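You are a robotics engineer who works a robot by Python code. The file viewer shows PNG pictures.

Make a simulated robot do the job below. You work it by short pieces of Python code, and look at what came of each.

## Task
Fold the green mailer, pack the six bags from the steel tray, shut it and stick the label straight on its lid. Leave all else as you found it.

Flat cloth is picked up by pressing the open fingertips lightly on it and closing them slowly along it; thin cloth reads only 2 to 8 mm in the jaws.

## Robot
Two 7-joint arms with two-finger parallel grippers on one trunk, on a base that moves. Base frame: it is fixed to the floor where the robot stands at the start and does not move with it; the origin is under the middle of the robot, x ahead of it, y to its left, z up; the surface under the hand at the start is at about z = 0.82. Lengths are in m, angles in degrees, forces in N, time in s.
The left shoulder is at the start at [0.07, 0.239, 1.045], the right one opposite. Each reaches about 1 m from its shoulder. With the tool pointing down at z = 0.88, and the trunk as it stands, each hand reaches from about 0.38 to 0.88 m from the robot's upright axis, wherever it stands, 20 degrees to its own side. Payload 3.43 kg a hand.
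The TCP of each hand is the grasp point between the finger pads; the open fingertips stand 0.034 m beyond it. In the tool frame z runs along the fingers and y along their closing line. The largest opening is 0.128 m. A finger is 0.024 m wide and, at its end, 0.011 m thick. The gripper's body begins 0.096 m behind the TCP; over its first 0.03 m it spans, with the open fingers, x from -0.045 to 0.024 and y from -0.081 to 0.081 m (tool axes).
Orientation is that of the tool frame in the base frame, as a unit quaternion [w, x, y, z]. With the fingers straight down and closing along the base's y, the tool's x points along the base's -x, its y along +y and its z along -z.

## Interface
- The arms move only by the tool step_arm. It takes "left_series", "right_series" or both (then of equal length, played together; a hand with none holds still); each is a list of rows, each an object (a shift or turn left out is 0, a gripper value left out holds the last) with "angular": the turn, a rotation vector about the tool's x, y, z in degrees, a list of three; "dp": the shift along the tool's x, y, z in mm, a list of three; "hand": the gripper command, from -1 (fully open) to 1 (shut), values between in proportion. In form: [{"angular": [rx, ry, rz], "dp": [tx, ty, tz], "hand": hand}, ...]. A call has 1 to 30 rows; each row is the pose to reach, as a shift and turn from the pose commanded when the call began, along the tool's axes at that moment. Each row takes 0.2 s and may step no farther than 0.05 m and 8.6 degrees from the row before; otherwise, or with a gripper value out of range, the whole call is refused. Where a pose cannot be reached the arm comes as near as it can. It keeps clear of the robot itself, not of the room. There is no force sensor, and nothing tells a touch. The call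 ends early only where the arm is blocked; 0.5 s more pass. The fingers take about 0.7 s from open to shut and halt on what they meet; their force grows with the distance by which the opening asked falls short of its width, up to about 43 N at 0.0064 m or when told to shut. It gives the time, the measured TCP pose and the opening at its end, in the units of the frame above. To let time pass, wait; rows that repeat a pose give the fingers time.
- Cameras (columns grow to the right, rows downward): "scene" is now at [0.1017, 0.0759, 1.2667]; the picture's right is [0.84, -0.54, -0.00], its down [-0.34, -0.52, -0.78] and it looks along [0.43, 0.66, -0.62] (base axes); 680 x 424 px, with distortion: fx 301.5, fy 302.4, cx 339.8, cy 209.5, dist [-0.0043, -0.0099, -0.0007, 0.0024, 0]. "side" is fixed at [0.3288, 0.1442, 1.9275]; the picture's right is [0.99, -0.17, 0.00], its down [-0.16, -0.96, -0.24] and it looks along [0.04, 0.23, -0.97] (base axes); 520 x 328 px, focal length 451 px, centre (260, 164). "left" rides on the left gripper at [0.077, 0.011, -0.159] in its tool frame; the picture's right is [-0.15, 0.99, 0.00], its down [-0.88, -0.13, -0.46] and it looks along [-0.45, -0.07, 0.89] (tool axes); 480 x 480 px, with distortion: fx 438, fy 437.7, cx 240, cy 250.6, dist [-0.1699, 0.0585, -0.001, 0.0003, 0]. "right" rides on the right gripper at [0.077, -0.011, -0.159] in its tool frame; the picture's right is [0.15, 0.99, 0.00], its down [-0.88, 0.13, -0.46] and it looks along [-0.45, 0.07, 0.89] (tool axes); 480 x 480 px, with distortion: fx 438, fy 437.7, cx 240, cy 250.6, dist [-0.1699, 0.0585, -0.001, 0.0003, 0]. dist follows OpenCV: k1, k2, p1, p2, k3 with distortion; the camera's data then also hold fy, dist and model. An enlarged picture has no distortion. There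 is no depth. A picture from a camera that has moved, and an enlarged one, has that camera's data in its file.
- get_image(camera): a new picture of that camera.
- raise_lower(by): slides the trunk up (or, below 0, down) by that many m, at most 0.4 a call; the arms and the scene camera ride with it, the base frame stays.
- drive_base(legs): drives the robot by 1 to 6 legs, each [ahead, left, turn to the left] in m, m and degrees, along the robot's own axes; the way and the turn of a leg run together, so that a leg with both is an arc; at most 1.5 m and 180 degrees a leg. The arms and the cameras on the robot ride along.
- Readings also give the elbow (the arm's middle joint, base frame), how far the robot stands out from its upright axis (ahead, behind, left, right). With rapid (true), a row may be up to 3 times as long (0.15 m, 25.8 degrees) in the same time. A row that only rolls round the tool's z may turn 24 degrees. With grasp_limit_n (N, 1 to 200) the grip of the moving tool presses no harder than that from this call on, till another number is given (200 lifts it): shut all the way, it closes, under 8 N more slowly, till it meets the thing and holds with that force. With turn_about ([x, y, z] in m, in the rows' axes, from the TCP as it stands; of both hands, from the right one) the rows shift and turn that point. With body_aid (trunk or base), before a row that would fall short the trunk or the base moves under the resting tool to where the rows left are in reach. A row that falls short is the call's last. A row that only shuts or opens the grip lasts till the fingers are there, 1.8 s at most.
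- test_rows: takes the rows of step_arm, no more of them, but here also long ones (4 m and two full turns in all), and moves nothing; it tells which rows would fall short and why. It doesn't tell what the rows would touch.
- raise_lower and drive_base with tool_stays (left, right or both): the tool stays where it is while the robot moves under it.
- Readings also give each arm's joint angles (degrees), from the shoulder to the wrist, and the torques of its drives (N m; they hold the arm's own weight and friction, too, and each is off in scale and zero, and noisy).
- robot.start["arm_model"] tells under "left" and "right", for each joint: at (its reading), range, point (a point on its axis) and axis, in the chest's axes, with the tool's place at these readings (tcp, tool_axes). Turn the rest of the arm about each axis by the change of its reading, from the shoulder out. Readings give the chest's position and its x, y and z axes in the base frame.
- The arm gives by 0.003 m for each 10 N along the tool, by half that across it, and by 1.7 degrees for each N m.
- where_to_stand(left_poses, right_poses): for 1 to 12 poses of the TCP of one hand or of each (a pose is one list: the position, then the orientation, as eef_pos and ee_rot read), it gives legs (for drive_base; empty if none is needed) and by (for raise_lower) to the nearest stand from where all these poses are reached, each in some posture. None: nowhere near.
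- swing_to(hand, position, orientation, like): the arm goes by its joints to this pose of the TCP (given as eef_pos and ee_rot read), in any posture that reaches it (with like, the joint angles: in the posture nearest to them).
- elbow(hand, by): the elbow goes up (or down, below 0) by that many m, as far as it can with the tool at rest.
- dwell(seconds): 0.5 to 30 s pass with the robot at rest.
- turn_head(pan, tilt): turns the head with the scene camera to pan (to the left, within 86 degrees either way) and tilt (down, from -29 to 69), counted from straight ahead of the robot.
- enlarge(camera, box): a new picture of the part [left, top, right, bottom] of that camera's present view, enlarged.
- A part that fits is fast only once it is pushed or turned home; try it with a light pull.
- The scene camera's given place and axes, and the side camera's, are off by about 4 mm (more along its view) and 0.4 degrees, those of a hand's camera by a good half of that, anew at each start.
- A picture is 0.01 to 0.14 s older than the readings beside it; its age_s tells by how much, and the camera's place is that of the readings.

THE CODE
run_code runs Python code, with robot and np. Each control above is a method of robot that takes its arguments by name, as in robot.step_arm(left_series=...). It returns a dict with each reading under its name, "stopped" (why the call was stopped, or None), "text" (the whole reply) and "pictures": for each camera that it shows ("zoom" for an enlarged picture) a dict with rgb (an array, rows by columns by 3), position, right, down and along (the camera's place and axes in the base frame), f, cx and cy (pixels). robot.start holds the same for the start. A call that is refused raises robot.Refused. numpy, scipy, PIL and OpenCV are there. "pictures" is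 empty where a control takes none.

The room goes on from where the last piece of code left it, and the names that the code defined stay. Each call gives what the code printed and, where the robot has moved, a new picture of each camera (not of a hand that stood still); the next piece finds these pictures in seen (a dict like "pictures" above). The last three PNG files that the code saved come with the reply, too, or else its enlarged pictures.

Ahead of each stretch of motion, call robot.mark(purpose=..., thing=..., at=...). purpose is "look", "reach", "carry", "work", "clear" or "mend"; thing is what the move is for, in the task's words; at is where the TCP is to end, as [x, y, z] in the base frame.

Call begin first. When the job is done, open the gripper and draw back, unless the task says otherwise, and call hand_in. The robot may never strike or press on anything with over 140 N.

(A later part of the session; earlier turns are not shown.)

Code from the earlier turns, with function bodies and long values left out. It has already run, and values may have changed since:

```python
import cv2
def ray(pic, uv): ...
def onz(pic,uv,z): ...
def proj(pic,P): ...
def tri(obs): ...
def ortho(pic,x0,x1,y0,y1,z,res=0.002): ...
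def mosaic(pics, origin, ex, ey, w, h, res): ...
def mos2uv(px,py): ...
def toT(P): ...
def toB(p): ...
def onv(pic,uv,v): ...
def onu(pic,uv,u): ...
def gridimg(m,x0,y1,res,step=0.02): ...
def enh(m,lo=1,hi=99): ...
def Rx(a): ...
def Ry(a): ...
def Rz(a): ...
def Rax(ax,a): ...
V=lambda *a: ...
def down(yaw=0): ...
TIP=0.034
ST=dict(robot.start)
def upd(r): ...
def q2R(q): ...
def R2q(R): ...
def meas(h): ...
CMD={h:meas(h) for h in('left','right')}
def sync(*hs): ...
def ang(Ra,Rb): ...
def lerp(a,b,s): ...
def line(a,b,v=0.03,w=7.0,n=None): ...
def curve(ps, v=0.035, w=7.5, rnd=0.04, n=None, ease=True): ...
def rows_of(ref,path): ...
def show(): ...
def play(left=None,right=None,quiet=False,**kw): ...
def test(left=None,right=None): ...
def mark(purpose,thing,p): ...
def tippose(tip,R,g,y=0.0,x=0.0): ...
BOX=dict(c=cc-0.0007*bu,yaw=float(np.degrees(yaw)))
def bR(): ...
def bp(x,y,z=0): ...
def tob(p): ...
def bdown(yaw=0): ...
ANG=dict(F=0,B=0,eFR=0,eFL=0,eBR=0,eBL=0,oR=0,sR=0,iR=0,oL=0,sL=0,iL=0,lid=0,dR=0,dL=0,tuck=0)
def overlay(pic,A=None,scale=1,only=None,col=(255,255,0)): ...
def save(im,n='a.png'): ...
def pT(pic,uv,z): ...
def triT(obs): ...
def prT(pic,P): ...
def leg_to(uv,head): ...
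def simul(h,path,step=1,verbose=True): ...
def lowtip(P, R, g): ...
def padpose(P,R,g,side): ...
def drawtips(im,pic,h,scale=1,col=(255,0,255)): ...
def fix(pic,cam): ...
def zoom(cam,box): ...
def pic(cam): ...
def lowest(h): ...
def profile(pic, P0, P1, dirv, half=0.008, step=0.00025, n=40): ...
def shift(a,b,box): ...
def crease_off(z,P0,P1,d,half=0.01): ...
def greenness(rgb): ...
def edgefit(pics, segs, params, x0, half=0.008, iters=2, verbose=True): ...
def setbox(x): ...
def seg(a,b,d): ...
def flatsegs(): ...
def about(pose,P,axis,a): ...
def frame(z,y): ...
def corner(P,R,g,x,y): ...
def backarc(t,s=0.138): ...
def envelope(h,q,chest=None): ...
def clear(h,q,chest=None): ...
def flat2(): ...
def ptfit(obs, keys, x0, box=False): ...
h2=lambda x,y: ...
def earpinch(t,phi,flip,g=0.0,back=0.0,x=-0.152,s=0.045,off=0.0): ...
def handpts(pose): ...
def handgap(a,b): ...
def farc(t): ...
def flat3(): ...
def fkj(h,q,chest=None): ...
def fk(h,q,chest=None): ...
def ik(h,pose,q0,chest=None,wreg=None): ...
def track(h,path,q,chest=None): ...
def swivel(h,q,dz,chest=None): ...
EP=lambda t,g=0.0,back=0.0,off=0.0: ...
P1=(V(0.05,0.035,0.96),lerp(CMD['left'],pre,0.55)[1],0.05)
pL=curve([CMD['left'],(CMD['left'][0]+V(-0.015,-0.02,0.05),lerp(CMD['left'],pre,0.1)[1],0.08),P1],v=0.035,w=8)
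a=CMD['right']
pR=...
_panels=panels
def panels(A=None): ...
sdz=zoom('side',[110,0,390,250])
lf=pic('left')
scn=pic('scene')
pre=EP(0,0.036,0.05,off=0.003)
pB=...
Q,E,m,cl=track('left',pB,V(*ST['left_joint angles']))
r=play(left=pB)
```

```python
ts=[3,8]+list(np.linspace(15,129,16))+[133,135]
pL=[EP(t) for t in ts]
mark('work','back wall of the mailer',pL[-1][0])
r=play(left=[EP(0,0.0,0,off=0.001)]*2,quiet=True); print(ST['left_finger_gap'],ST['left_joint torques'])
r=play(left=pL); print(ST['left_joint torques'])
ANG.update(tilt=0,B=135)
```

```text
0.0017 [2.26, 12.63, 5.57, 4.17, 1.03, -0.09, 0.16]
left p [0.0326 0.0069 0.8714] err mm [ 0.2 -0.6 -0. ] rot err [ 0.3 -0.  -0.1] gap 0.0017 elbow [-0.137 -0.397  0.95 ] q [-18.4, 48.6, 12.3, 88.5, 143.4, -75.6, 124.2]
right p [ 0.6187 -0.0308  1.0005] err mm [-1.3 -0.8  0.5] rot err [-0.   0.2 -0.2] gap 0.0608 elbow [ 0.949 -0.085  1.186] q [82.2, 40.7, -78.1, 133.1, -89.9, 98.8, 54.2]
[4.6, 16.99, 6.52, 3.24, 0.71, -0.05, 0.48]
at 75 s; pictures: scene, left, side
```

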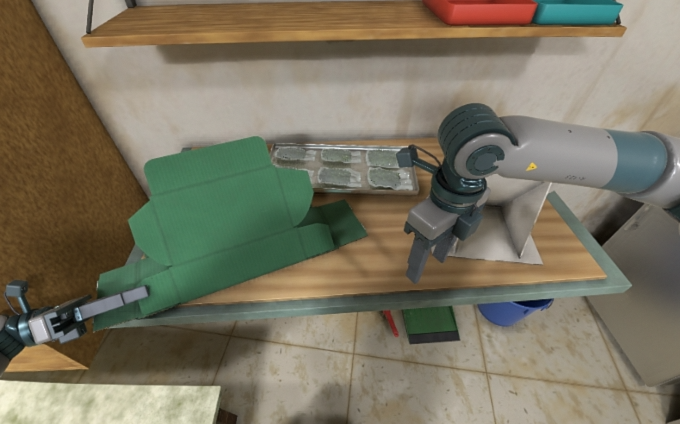

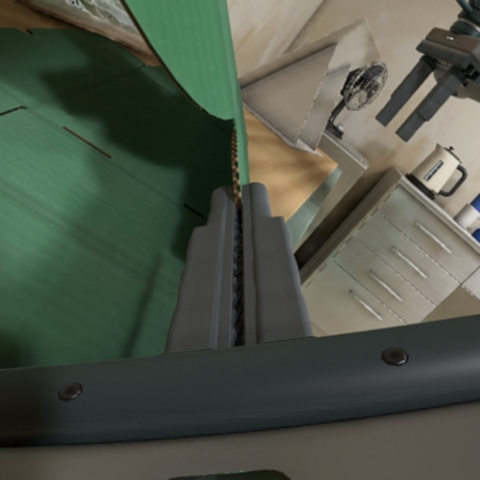

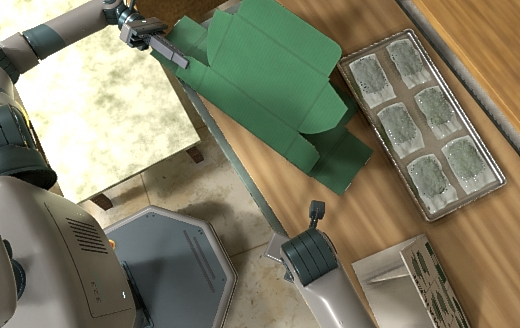

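```python
lf=pic('left'); a=overlay(lf); sdz=zoom('side',[130,0,390,210]); save(overlay(sdz,scale=2),'b.png')
pL=[EP(t) for t in(132,125,117,109,101,93,87,85)]
mark('work','back wall of the mailer',pL[-1][0])
r=play(left=pL,quiet=True); print(ST['left_joint torques'])
lf=pic('left'); b=overlay(lf,dict(B=85))
r=play(left=[EP(85,0.045)]*2); print(ST['left_joint torques'])
lf=pic('left'); c=overlay(lf,dict(B=85)); save(np.hstack([a,b,c]),'a.png')
```

```text
[3.05, 14.57, 6.81, 4.25, 0.9, 0.0, 0.24]
left p [ 0.0471 -0.0301  0.8837] err mm [ 1.4  0.3 -1. ] rot err [-0.1 -0.1  0. ] gap 0.0448 elbow [-0.093 -0.436  0.909] q [-21.7, 38.4, 25.6, 96.5, 133.0, -81.4, 85.0]
right p [ 0.6189 -0.0308  1.0005] err mm [-1.1 -0.8  0.5] rot err [-0.   0.2 -0.2] gap 0.0608 elbow [ 0.949 -0.085  1.186] q [82.2, 40.7, -78.1, 133.0, -89.9, 98.8, 54.2]
[3.12, 14.3, 6.71, 4.58, 0.88, 0.13, 0.24]
at 78 s; pictures: scene, left, side, b.png, a.png
```

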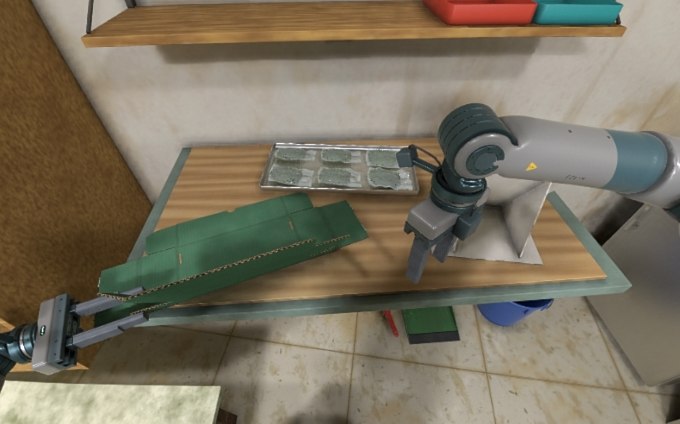

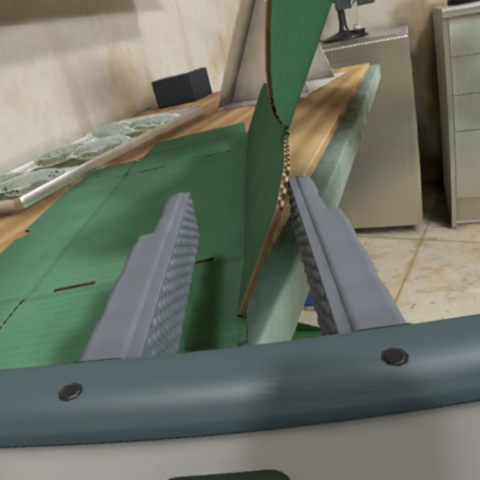

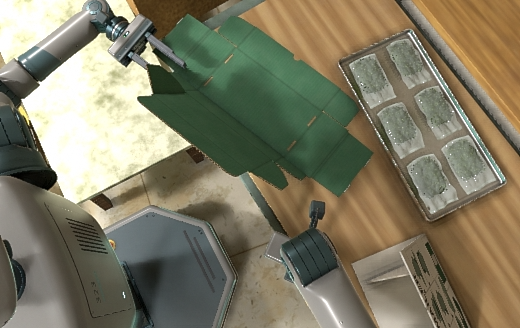

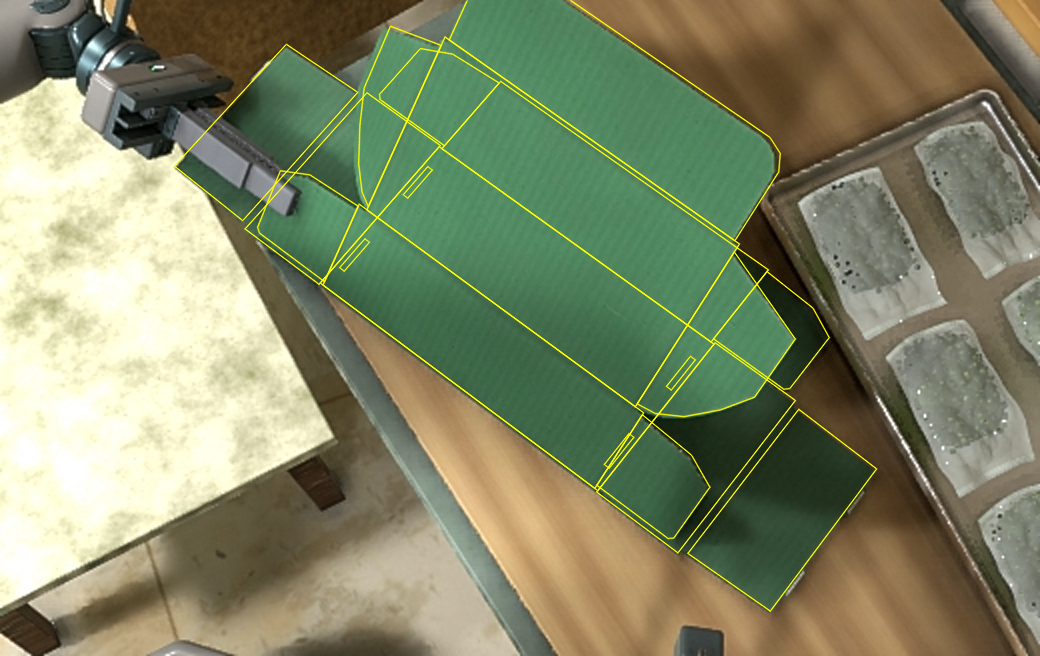

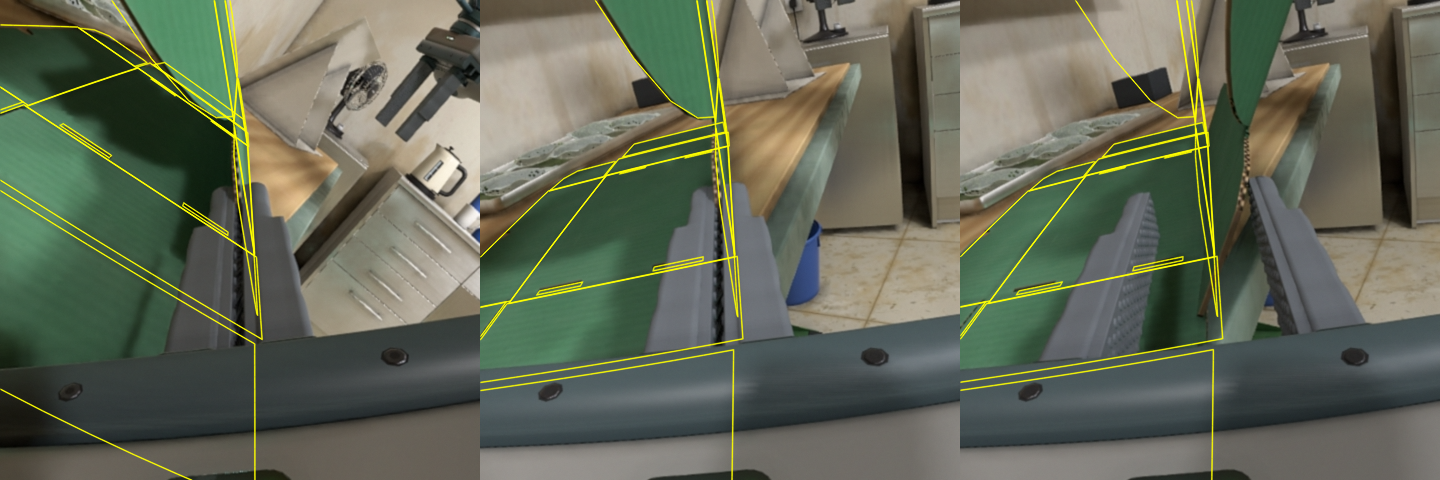

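```python
lf=pic('left'); sdz=zoom('side',[130,0,390,210])
obs=[(lf,(288,123),'B',3),(lf,(262,85),'B',2),(lf,(241,314),'eBL',2)]
A=ptfit(obs,['B','eBL'],[65,0]); ANG.update(A)
z=zoom('left',[170,60,370,340])
save(drawtips(overlay(z,scale=2),z,'left',2),'a.png'); save(overlay(sdz,scale=2),'b.png')
```

```text
{'B': np.float64(64.3), 'eBL': np.float64(7.3)} [] res [-0.5  0.4 -1.7  1.4 -2.1  6.1  1.2 -0.4  1.3]
at 78 s; pictures: a.png, b.png
```

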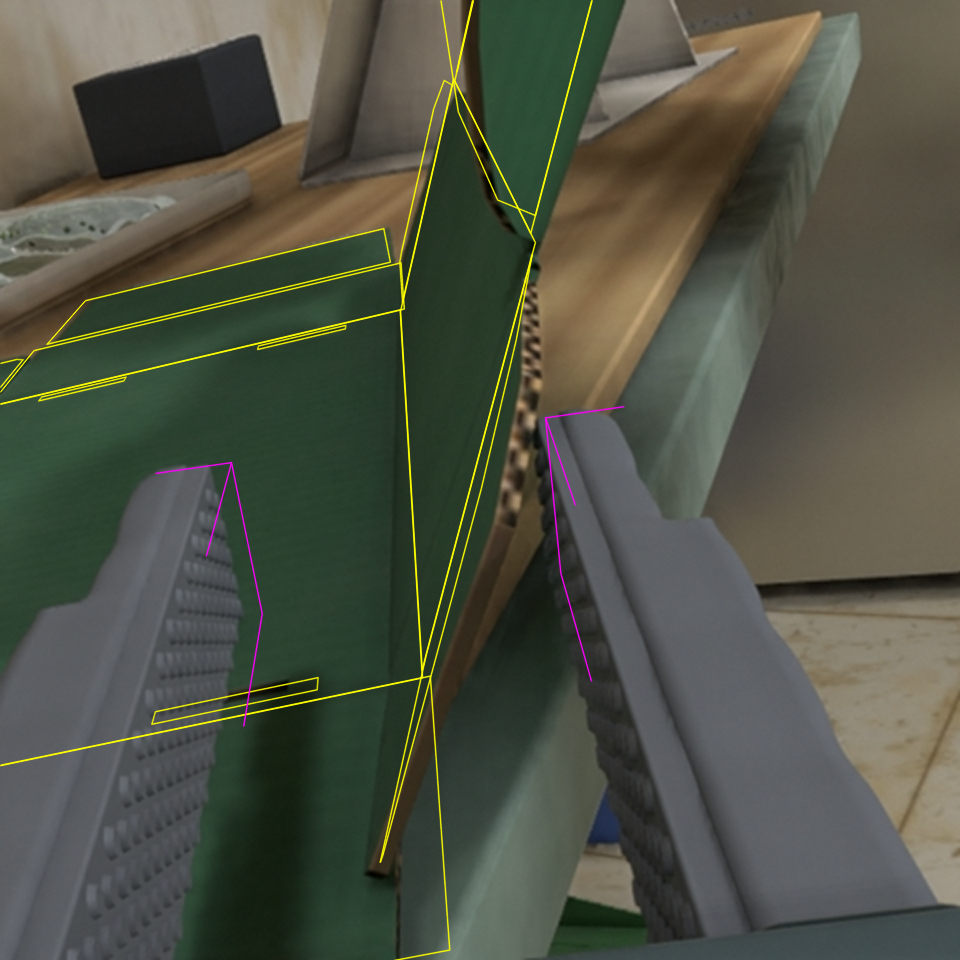

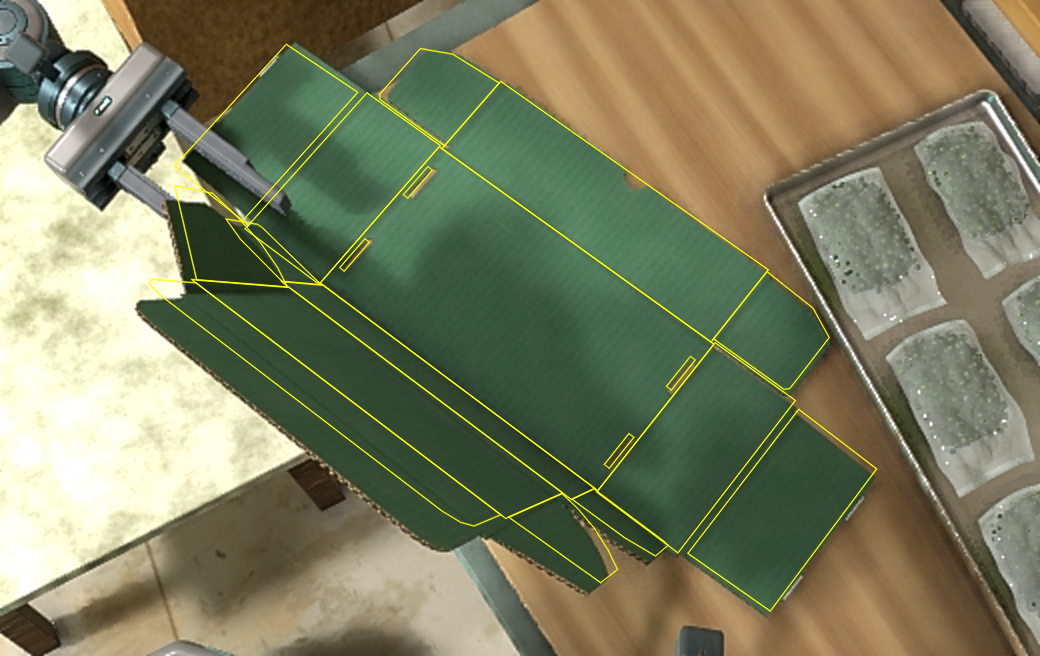

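```python
sd=[zoom('side',b) for b in([140,0,320,114],[250,60,400,200])]
x=edgefit(sd,flat3,setbox,[BOX['c'][0],BOX['c'][1],BOX['yaw']],half=0.010,iters=3)
EP=lambda t,g=0.0,back=0.0,off=0.0: earpinch(t,0,-1,g,back,x=-0.189,s=0.064,off=off)
p0_=line(CMD['left'],EP(72,0.04),n=3)+[EP(72,0.0)]*2
ts=list(np.linspace(78,156,11))+[161,164]
pL=[EP(t) for t in ts]
Q,E,m,cl=track('left',p0_+pL,V(*ST['left_joint angles'])); print(E,m.round(0),cl); test(left=p0_+pL)
```

```text
fit [ 0.2314  0.1253 18.1995] 9 res mm [0.1 0.4 0.8 0.3 0.2 0.4 0.3 1.  0.5]
9.30281272528086e-06 [ 45.  59. 119.  46.  15.  31.  25.] {'unit': 0.021, 'shelf': 0.419, 'wall': 0.528, 'bench': 0.275, 'stand': 0.653}
test: every row is in reach
at 78 s; pictures: scene, side, 143_zoom.png, 144_zoom.png
```

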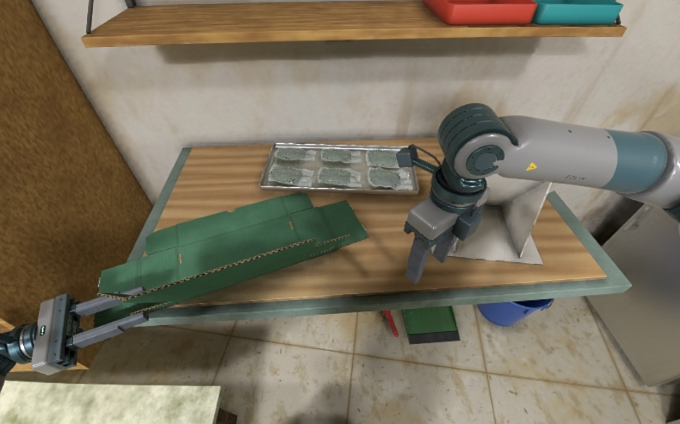

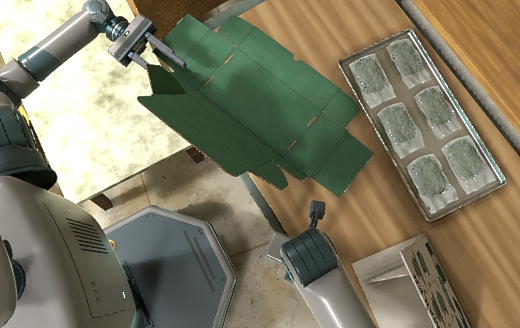

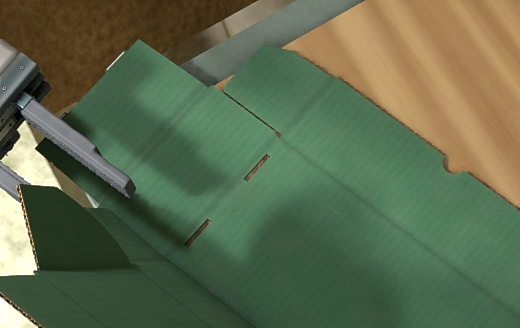

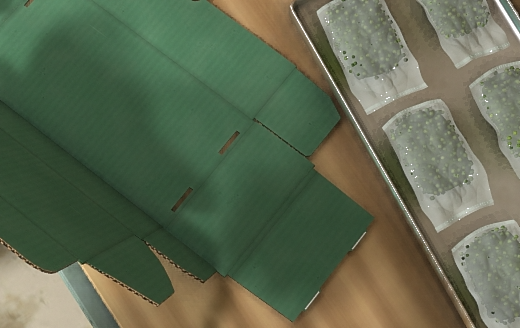

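```python
ts=[68]+list(np.linspace(76,156,11))+[161,164]
pL=[EP(t) for t in ts]
mark('work','back wall of the mailer',pL[-1][0])
r=play(left=line(CMD['left'],EP(64,0.035),n=4)+[EP(64,0.0)]*2,quiet=True); print(ST['left_finger_gap'])
r=play(left=pL); print(ST['left_joint torques'])
ANG.update(B=164,eBL=0); lf=pic('left'); save(overlay(lf,scale=2),'a.png')
z=zoom('scene',[60,180,400,340]); save(overlay(z,scale=2),'b.png')
```

```text
0.0016
left p [0.0289 0.0346 0.872 ] err mm [ 3.8 -4.1 17.9] rot err [ 3.1 -2.2 -1.1] gap 0.0073 elbow [-0.149 -0.353  0.966] q [-9.8, 52.8, 0.6, 79.8, 151.1, -78.3, 145.6]
right p [ 0.6225 -0.0347  1.001 ] err mm [ 2.5 -4.7  1. ] rot err [ 0.3  0.3 -0.1] gap 0.0608 elbow [ 0.95  -0.083  1.181] q [82.0, 40.6, -78.2, 132.7, -90.1, 98.8, 53.9]
[-2.01, 12.47, -2.95, -11.3, -7.77, 6.48, 1.02]
at 84 s; pictures: scene, right, left, side, a.png, b.png
```

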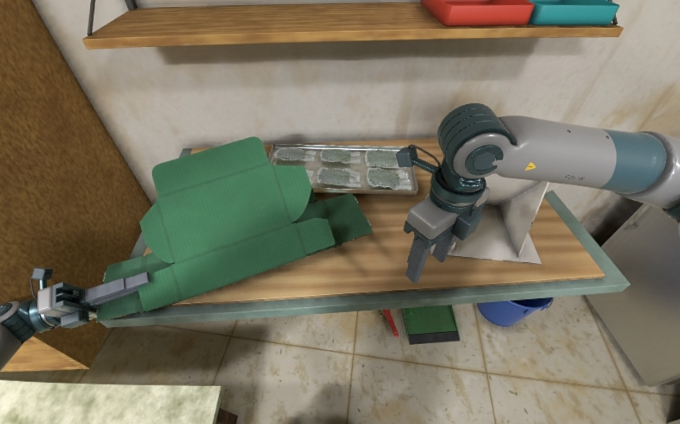

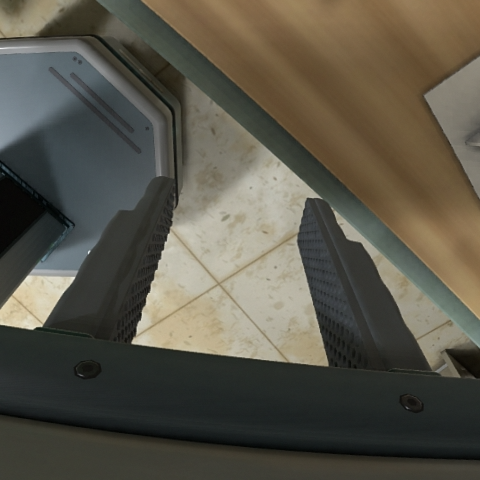

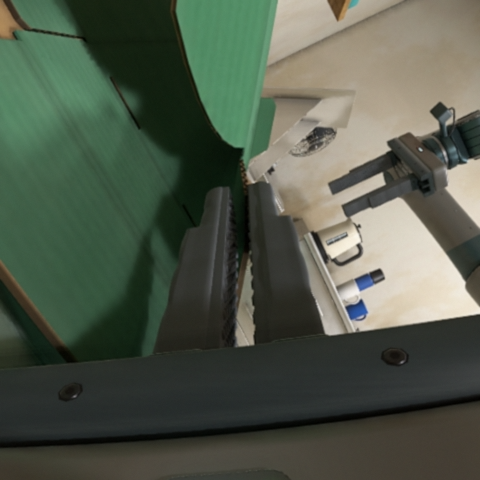

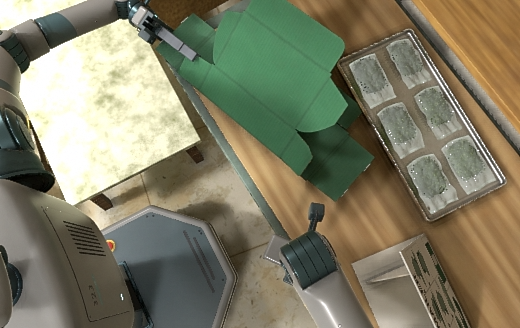

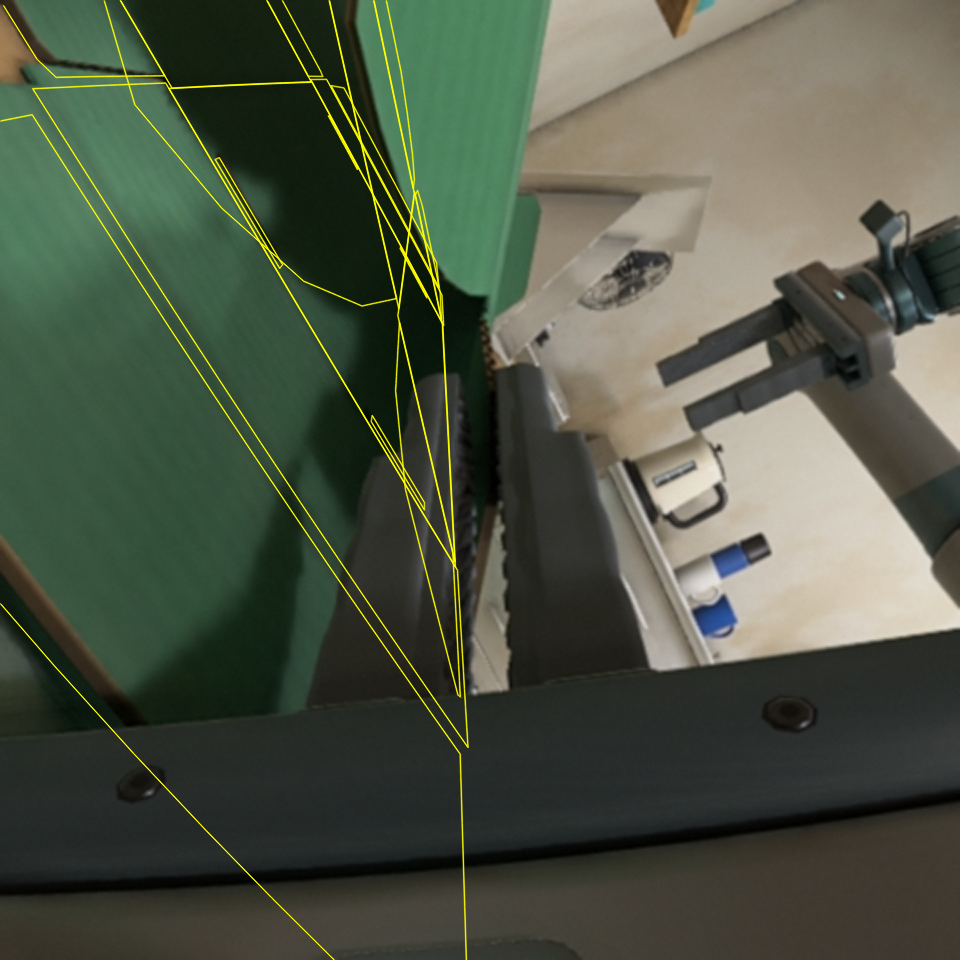

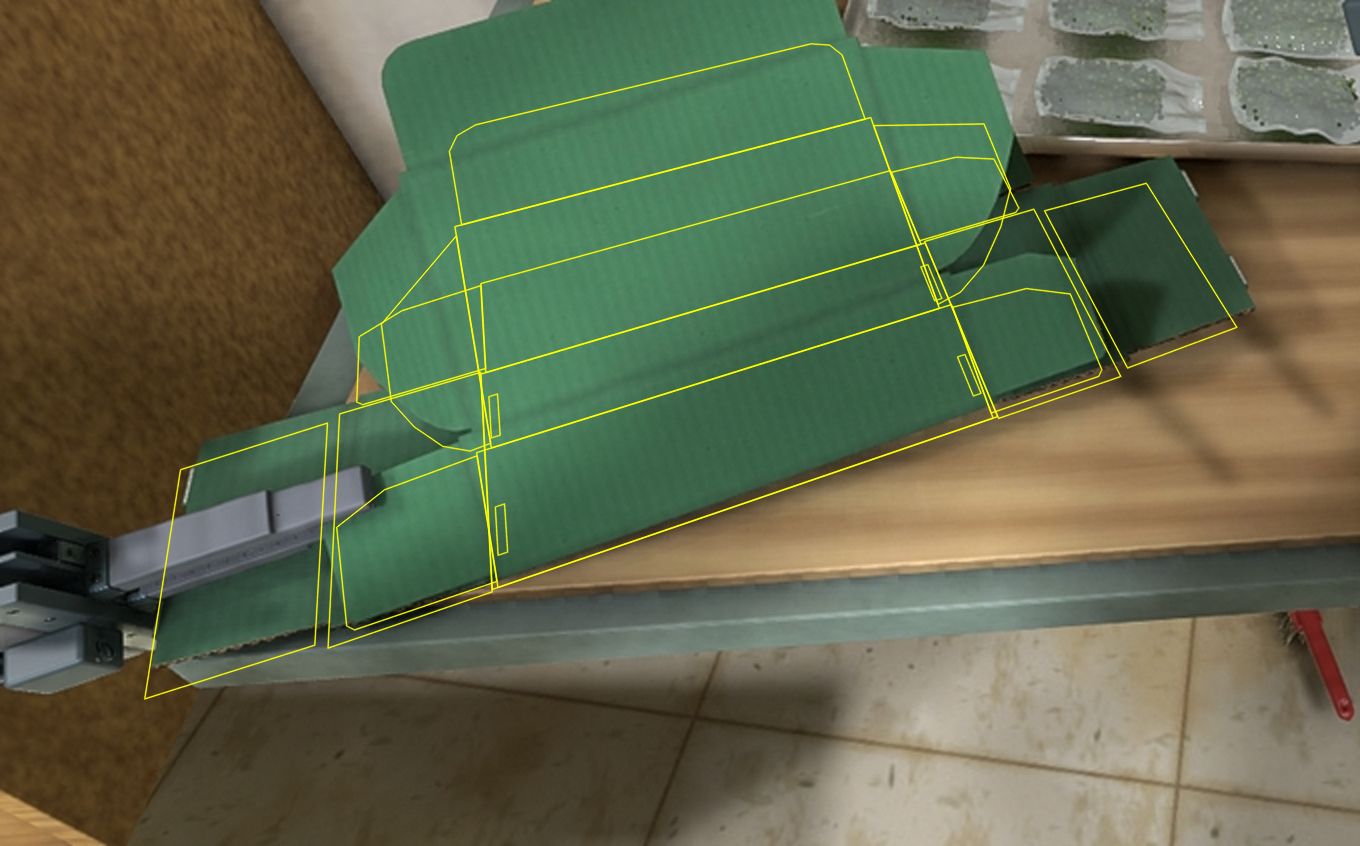

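```python
z=zoom('scene',[30,265,140,335]); z2=zoom('side',[120,0,210,70])
def drawhand(im,pc,pose,scale=1,col=(255,0,255)):
    t,R,g=pose
    def L(pts):
        uv=(prT(pc,[t+R@V(*p) for p in pts])+0.5)*scale-0.5; cv2.polylines(im,[np.round(uv*16).astype(np.int32)],False,col,1,cv2.LINE_AA,4)
    L([(-.045,-.081,-.096),(.024,-.081,-.096),(.024,.081,-.096),(-.045,.081,-.096),(-.045,-.081,-.096)])
    for s in(1,-1): L([(.012,s*g/2,-.096),(.012,s*g/2,TIP),(-.012,s*g/2,TIP),(-.012,s*g/2,-.096)])
    return im
def drawT(im,pc,pts,scale=1,col=(255,60,0)):
    uv=(prT(pc,pts)+0.5)*scale-0.5; cv2.polylines(im,[np.round(uv*16).astype(np.int32)],False,col,1,cv2.LINE_AA,4); return im
edge=[(0.2,-0.035,0.825),(-0.035,-0.035,0.825),(-0.035,0.2,0.825)]
save(drawT(drawhand(cv2.resize(z['rgb'],None,fx=2,fy=2,interpolation=cv2.INTER_CUBIC),z,meas('left'),2),z,edge,2),'a.png')
save(drawT(drawhand(cv2.resize(z2['rgb'],None,fx=2,fy=2,interpolation=cv2.INTER_CUBIC),z2,meas('left'),2),z2,edge,2),'b.png')
P,R,Ax=fkj('left',V(*ST['left_joint angles']))
tau=V(*ST['left_joint torques'])-V(4.6,17.5,6.8,3.2,0.7,-0.05,0.2)
J=np.r_[np.cross(Ax,P[7]-P[:7]).T,Ax.T]; W=V(.3,.3,.5,.5,2,2,3)
w=np.linalg.lstsq(J.T*W[:,None],-tau*W,rcond=None)[0]; print('force',w[:3],'moment',w[3:],'contact offset in tool',meas('left')[1].T@(np.cross(w[:3],w[3:])/(w[:3]@w[:3])))
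```

```text
force [  9.7897 -34.9179  47.3557] moment [0.2906 1.0288 4.7421] contact offset in tool [ 0.0112  0.0056 -0.0599]
at 84 s; pictures: a.png, b.png
```

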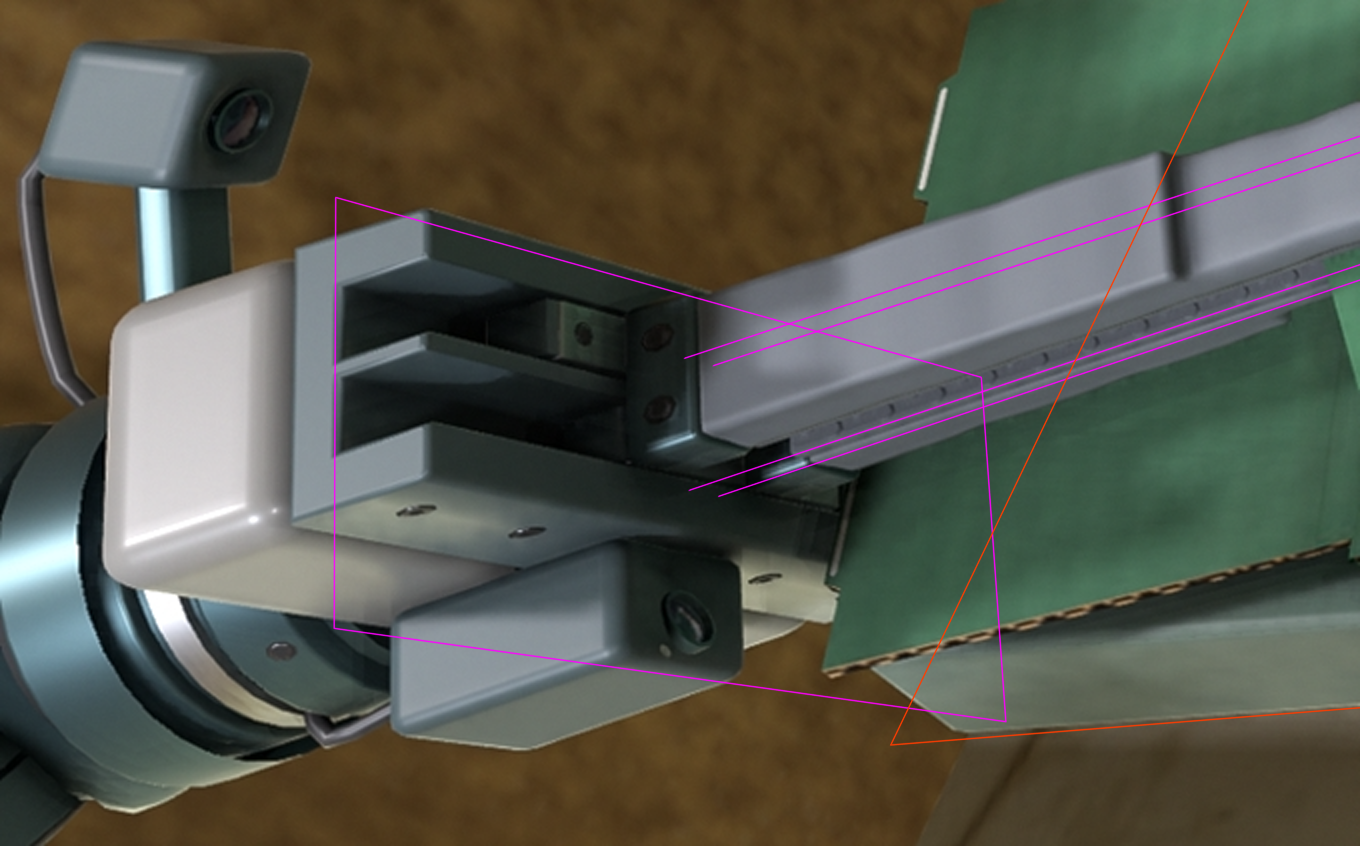

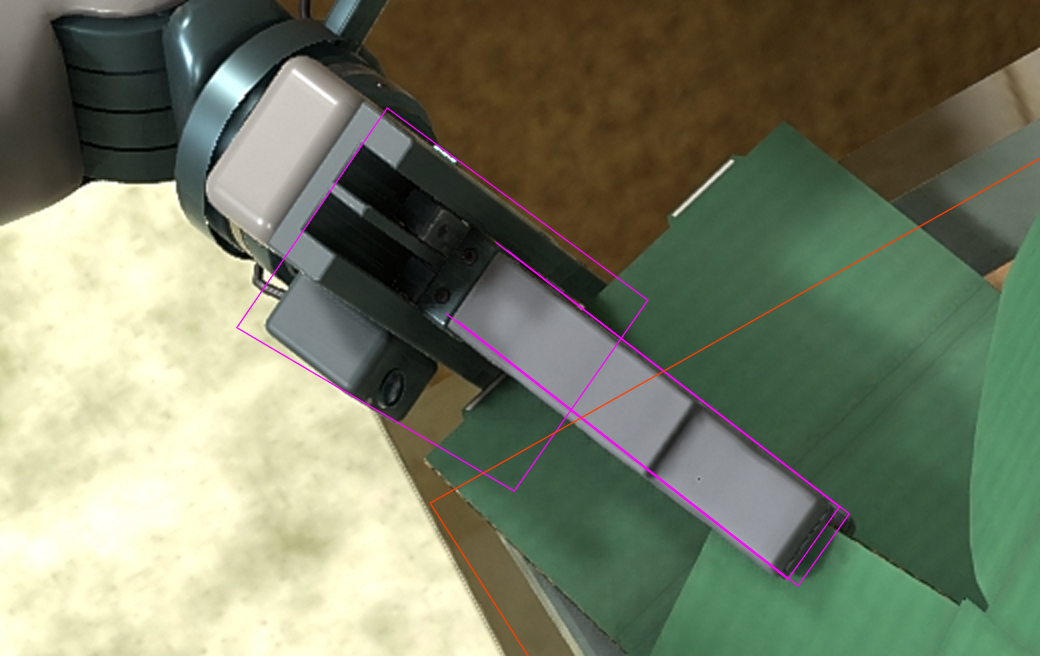

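```python
mark('mend','back wall of the mailer',EP(141)[0])
r=play(left=[EP(t) for t in(158,150,144,141)]); print(ST['left_joint torques'])
ANG.update(B=141); a=overlay(pic('left'))
mark('work','back wall of the mailer',EP(141)[0])
r=upd(robot.dwell(seconds=10)); print(ST['left_joint torques'])
b=overlay(pic('left')); save(np.hstack([a,b]),'a.png')
z=zoom('scene',[60,130,400,340]); save(overlay(z,scale=2),'b.png')
```

```text
left p [0.0284 0.0289 0.8784] err mm [-0.5  1.9  2. ] rot err [0.1 0.2 0.2] gap 0.0019 elbow [-0.149 -0.37   0.962] q [-14.2, 51.3, 8.1, 85.7, 145.4, -75.8, 129.9]
right p [ 0.6203 -0.0303  1.0009] err mm [ 0.3 -0.3  0.9] rot err [ 0.1  0.2 -0.3] gap 0.0608 elbow [ 0.95  -0.084  1.184] q [82.3, 40.6, -78.0, 133.1, -89.8, 98.9, 54.2]
[3.84, 16.47, 5.96, 1.88, 0.11, -0.51, 0.52]
[4.45, 17.17, 5.59, 1.86, -0.07, -0.18, 0.45]
at 96 s; pictures: scene, left, side, a.png, b.png
```

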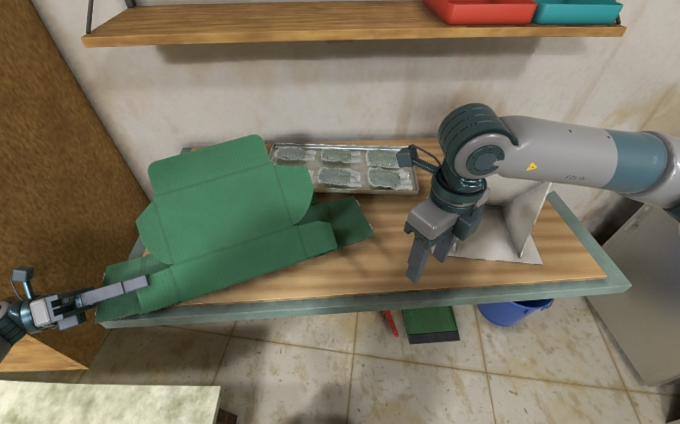

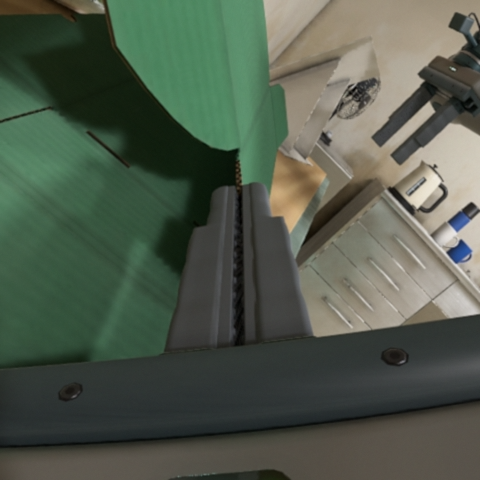

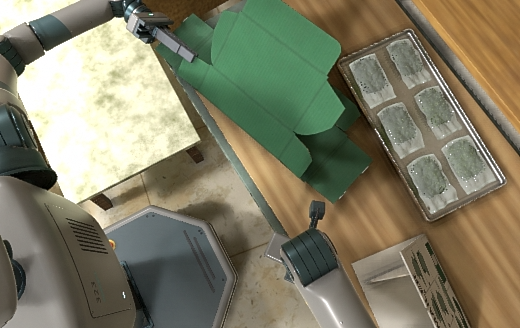

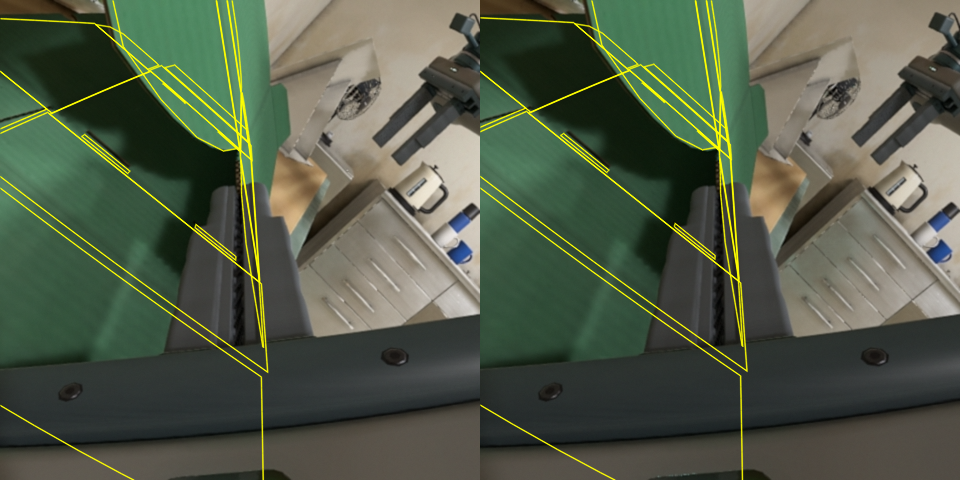

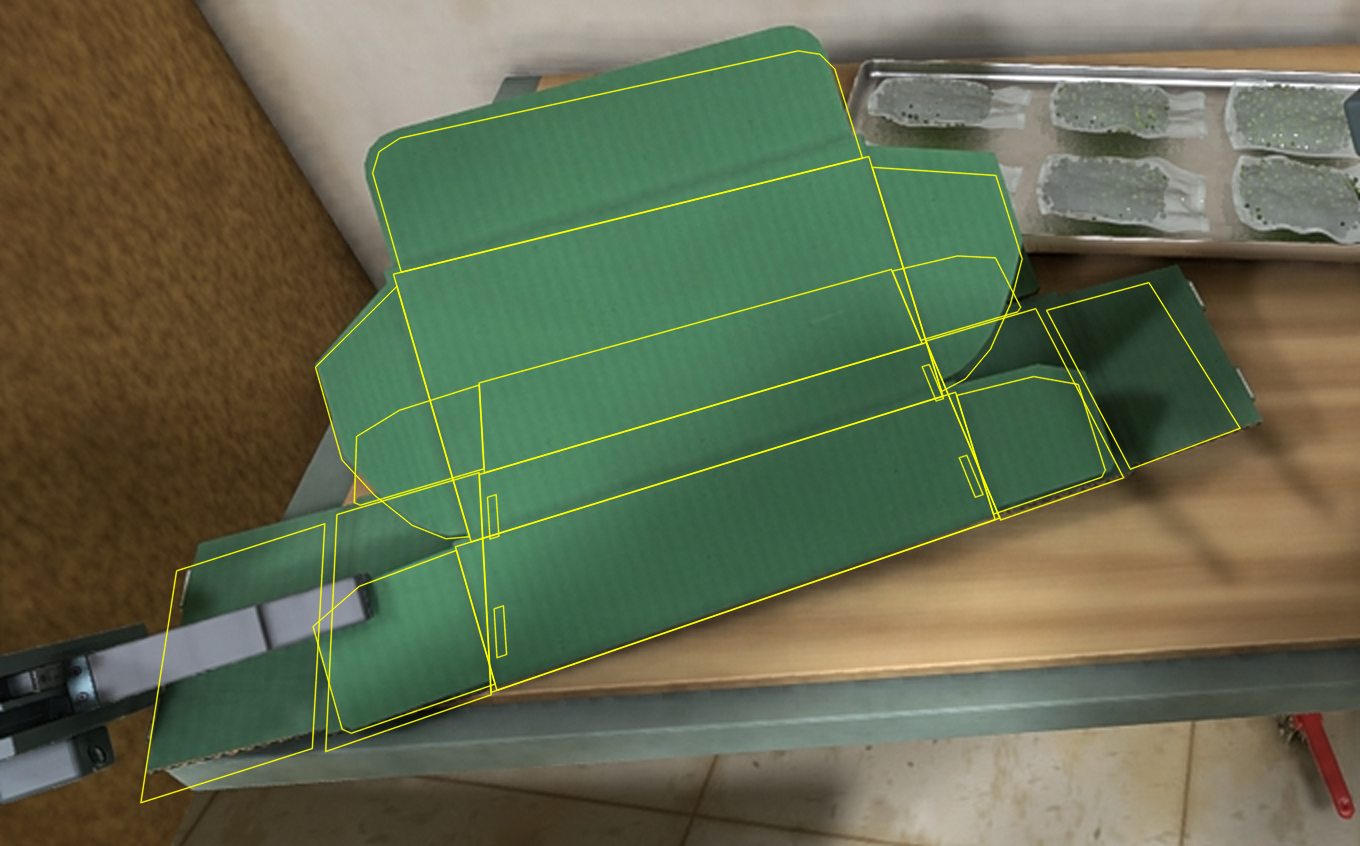

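```python
z=zoom('side',[130,0,390,210]); save(overlay(z,scale=2),'a.png')
z2=zoom('side',[130,0,230,80]); save(drawhand(overlay(z2,scale=2),z2,meas('left'),2),'b.png')
z3=zoom('scene',[60,240,190,335]); save(drawhand(overlay(z3,scale=2),z3,meas('left'),2),'c.png')
```

```text
at 96 s; pictures: a.png, b.png, c.png
```

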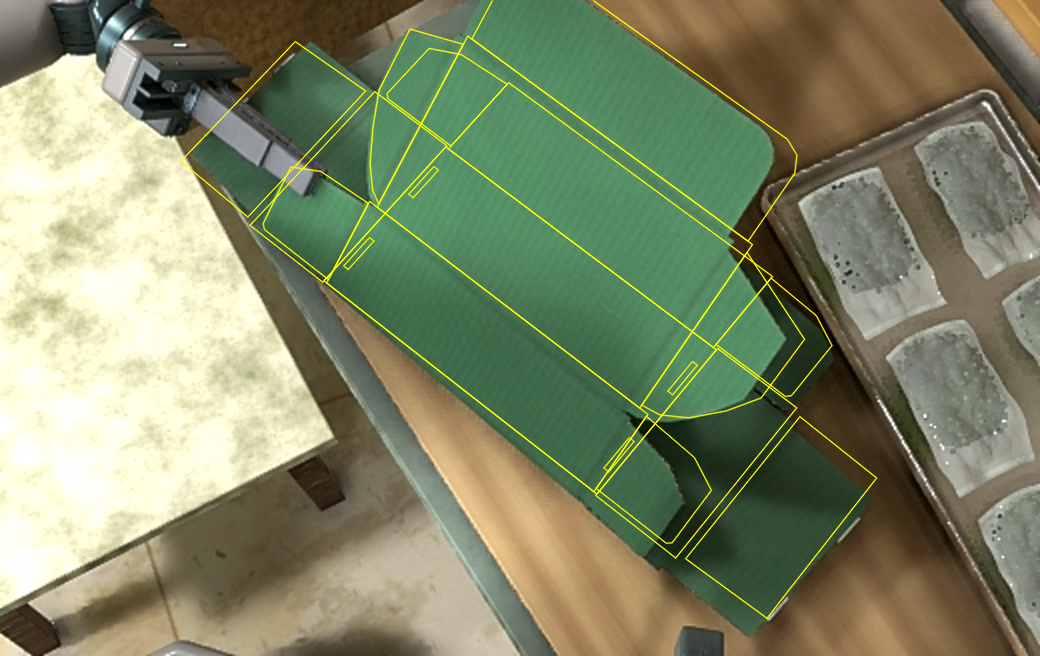

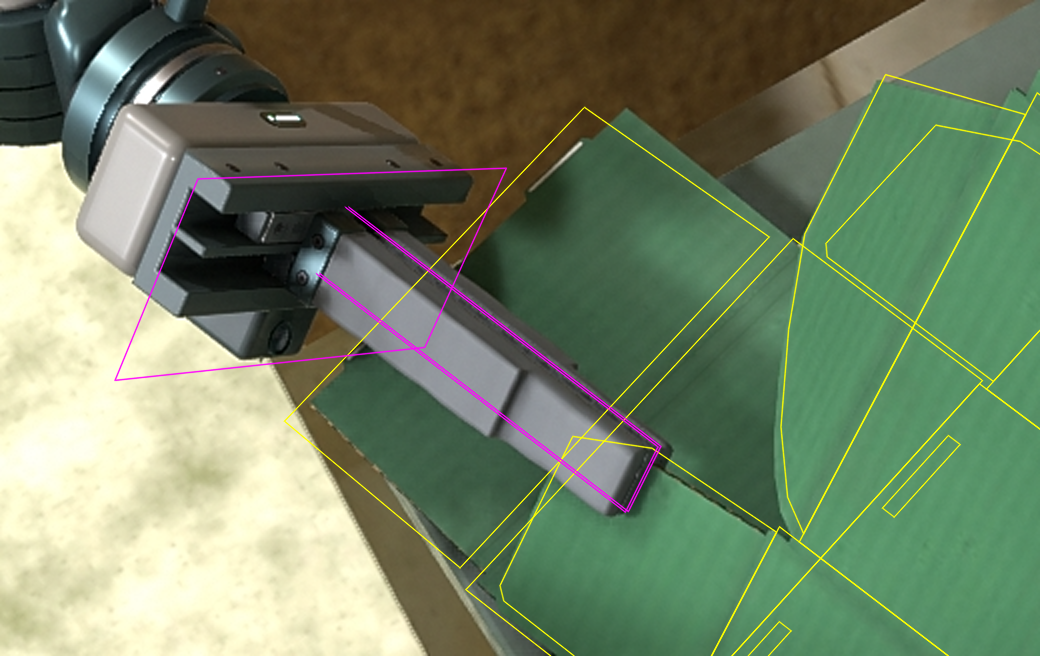

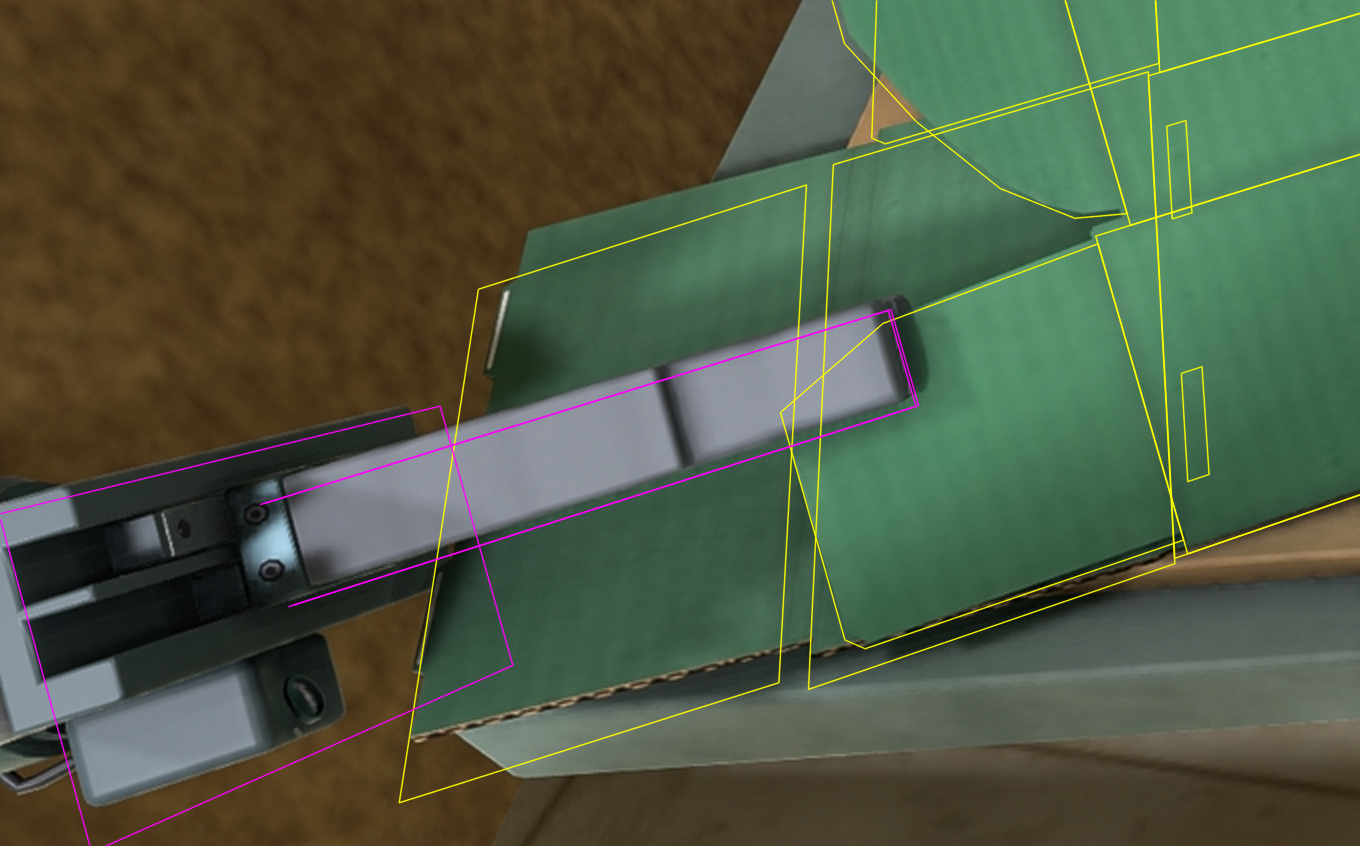

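```python
pL=[EP(t) for t in(138,131,123,115,107,99,91,84,79,77)]
mark('clear','back wall of the mailer',EP(77,0.05,0.06)[0])
r=play(left=pL+[EP(77,0.03),EP(77,0.05),EP(77,0.06,0.01),EP(77,0.06,0.035),EP(77,0.06,0.055)])
sd=[zoom('side',b) for b in([140,0,320,114],[250,60,400,200])]
x=edgefit(sd,flat3,setbox,[BOX['c'][0],BOX['c'][1],BOX['yaw']],half=0.012,iters=3)
ANG.update(B=75); lf=pic('left'); save(overlay(lf,scale=2),'a.png'); sdz=zoom('side',[130,0,390,210]); save(overlay(sdz,scale=2),'b.png')
```

```text
left p [-0.0034 -0.0517  0.8987] err mm [-0.3 -0.1  1.7] rot err [-0.   0.  -0.1] gap 0.0596 elbow [-0.105 -0.443  0.927] q [-23.3, 40.4, 31.2, 92.1, 135.6, -88.9, 76.6]
right p [ 0.6196 -0.0304  1.0016] err mm [-0.4 -0.4  1.6] rot err [-0.   0.1 -0.3] gap 0.0608 elbow [ 0.95  -0.08   1.181] q [82.2, 40.7, -78.1, 133.0, -89.9, 98.8, 54.1]
fit [ 0.2276  0.1257 20.0648] 8 res mm [-0.1  0.4  0.7 -0.  -0.2  0.1  0.6  1. ]
at 99 s; pictures: scene, left, side, a.png, b.png
```

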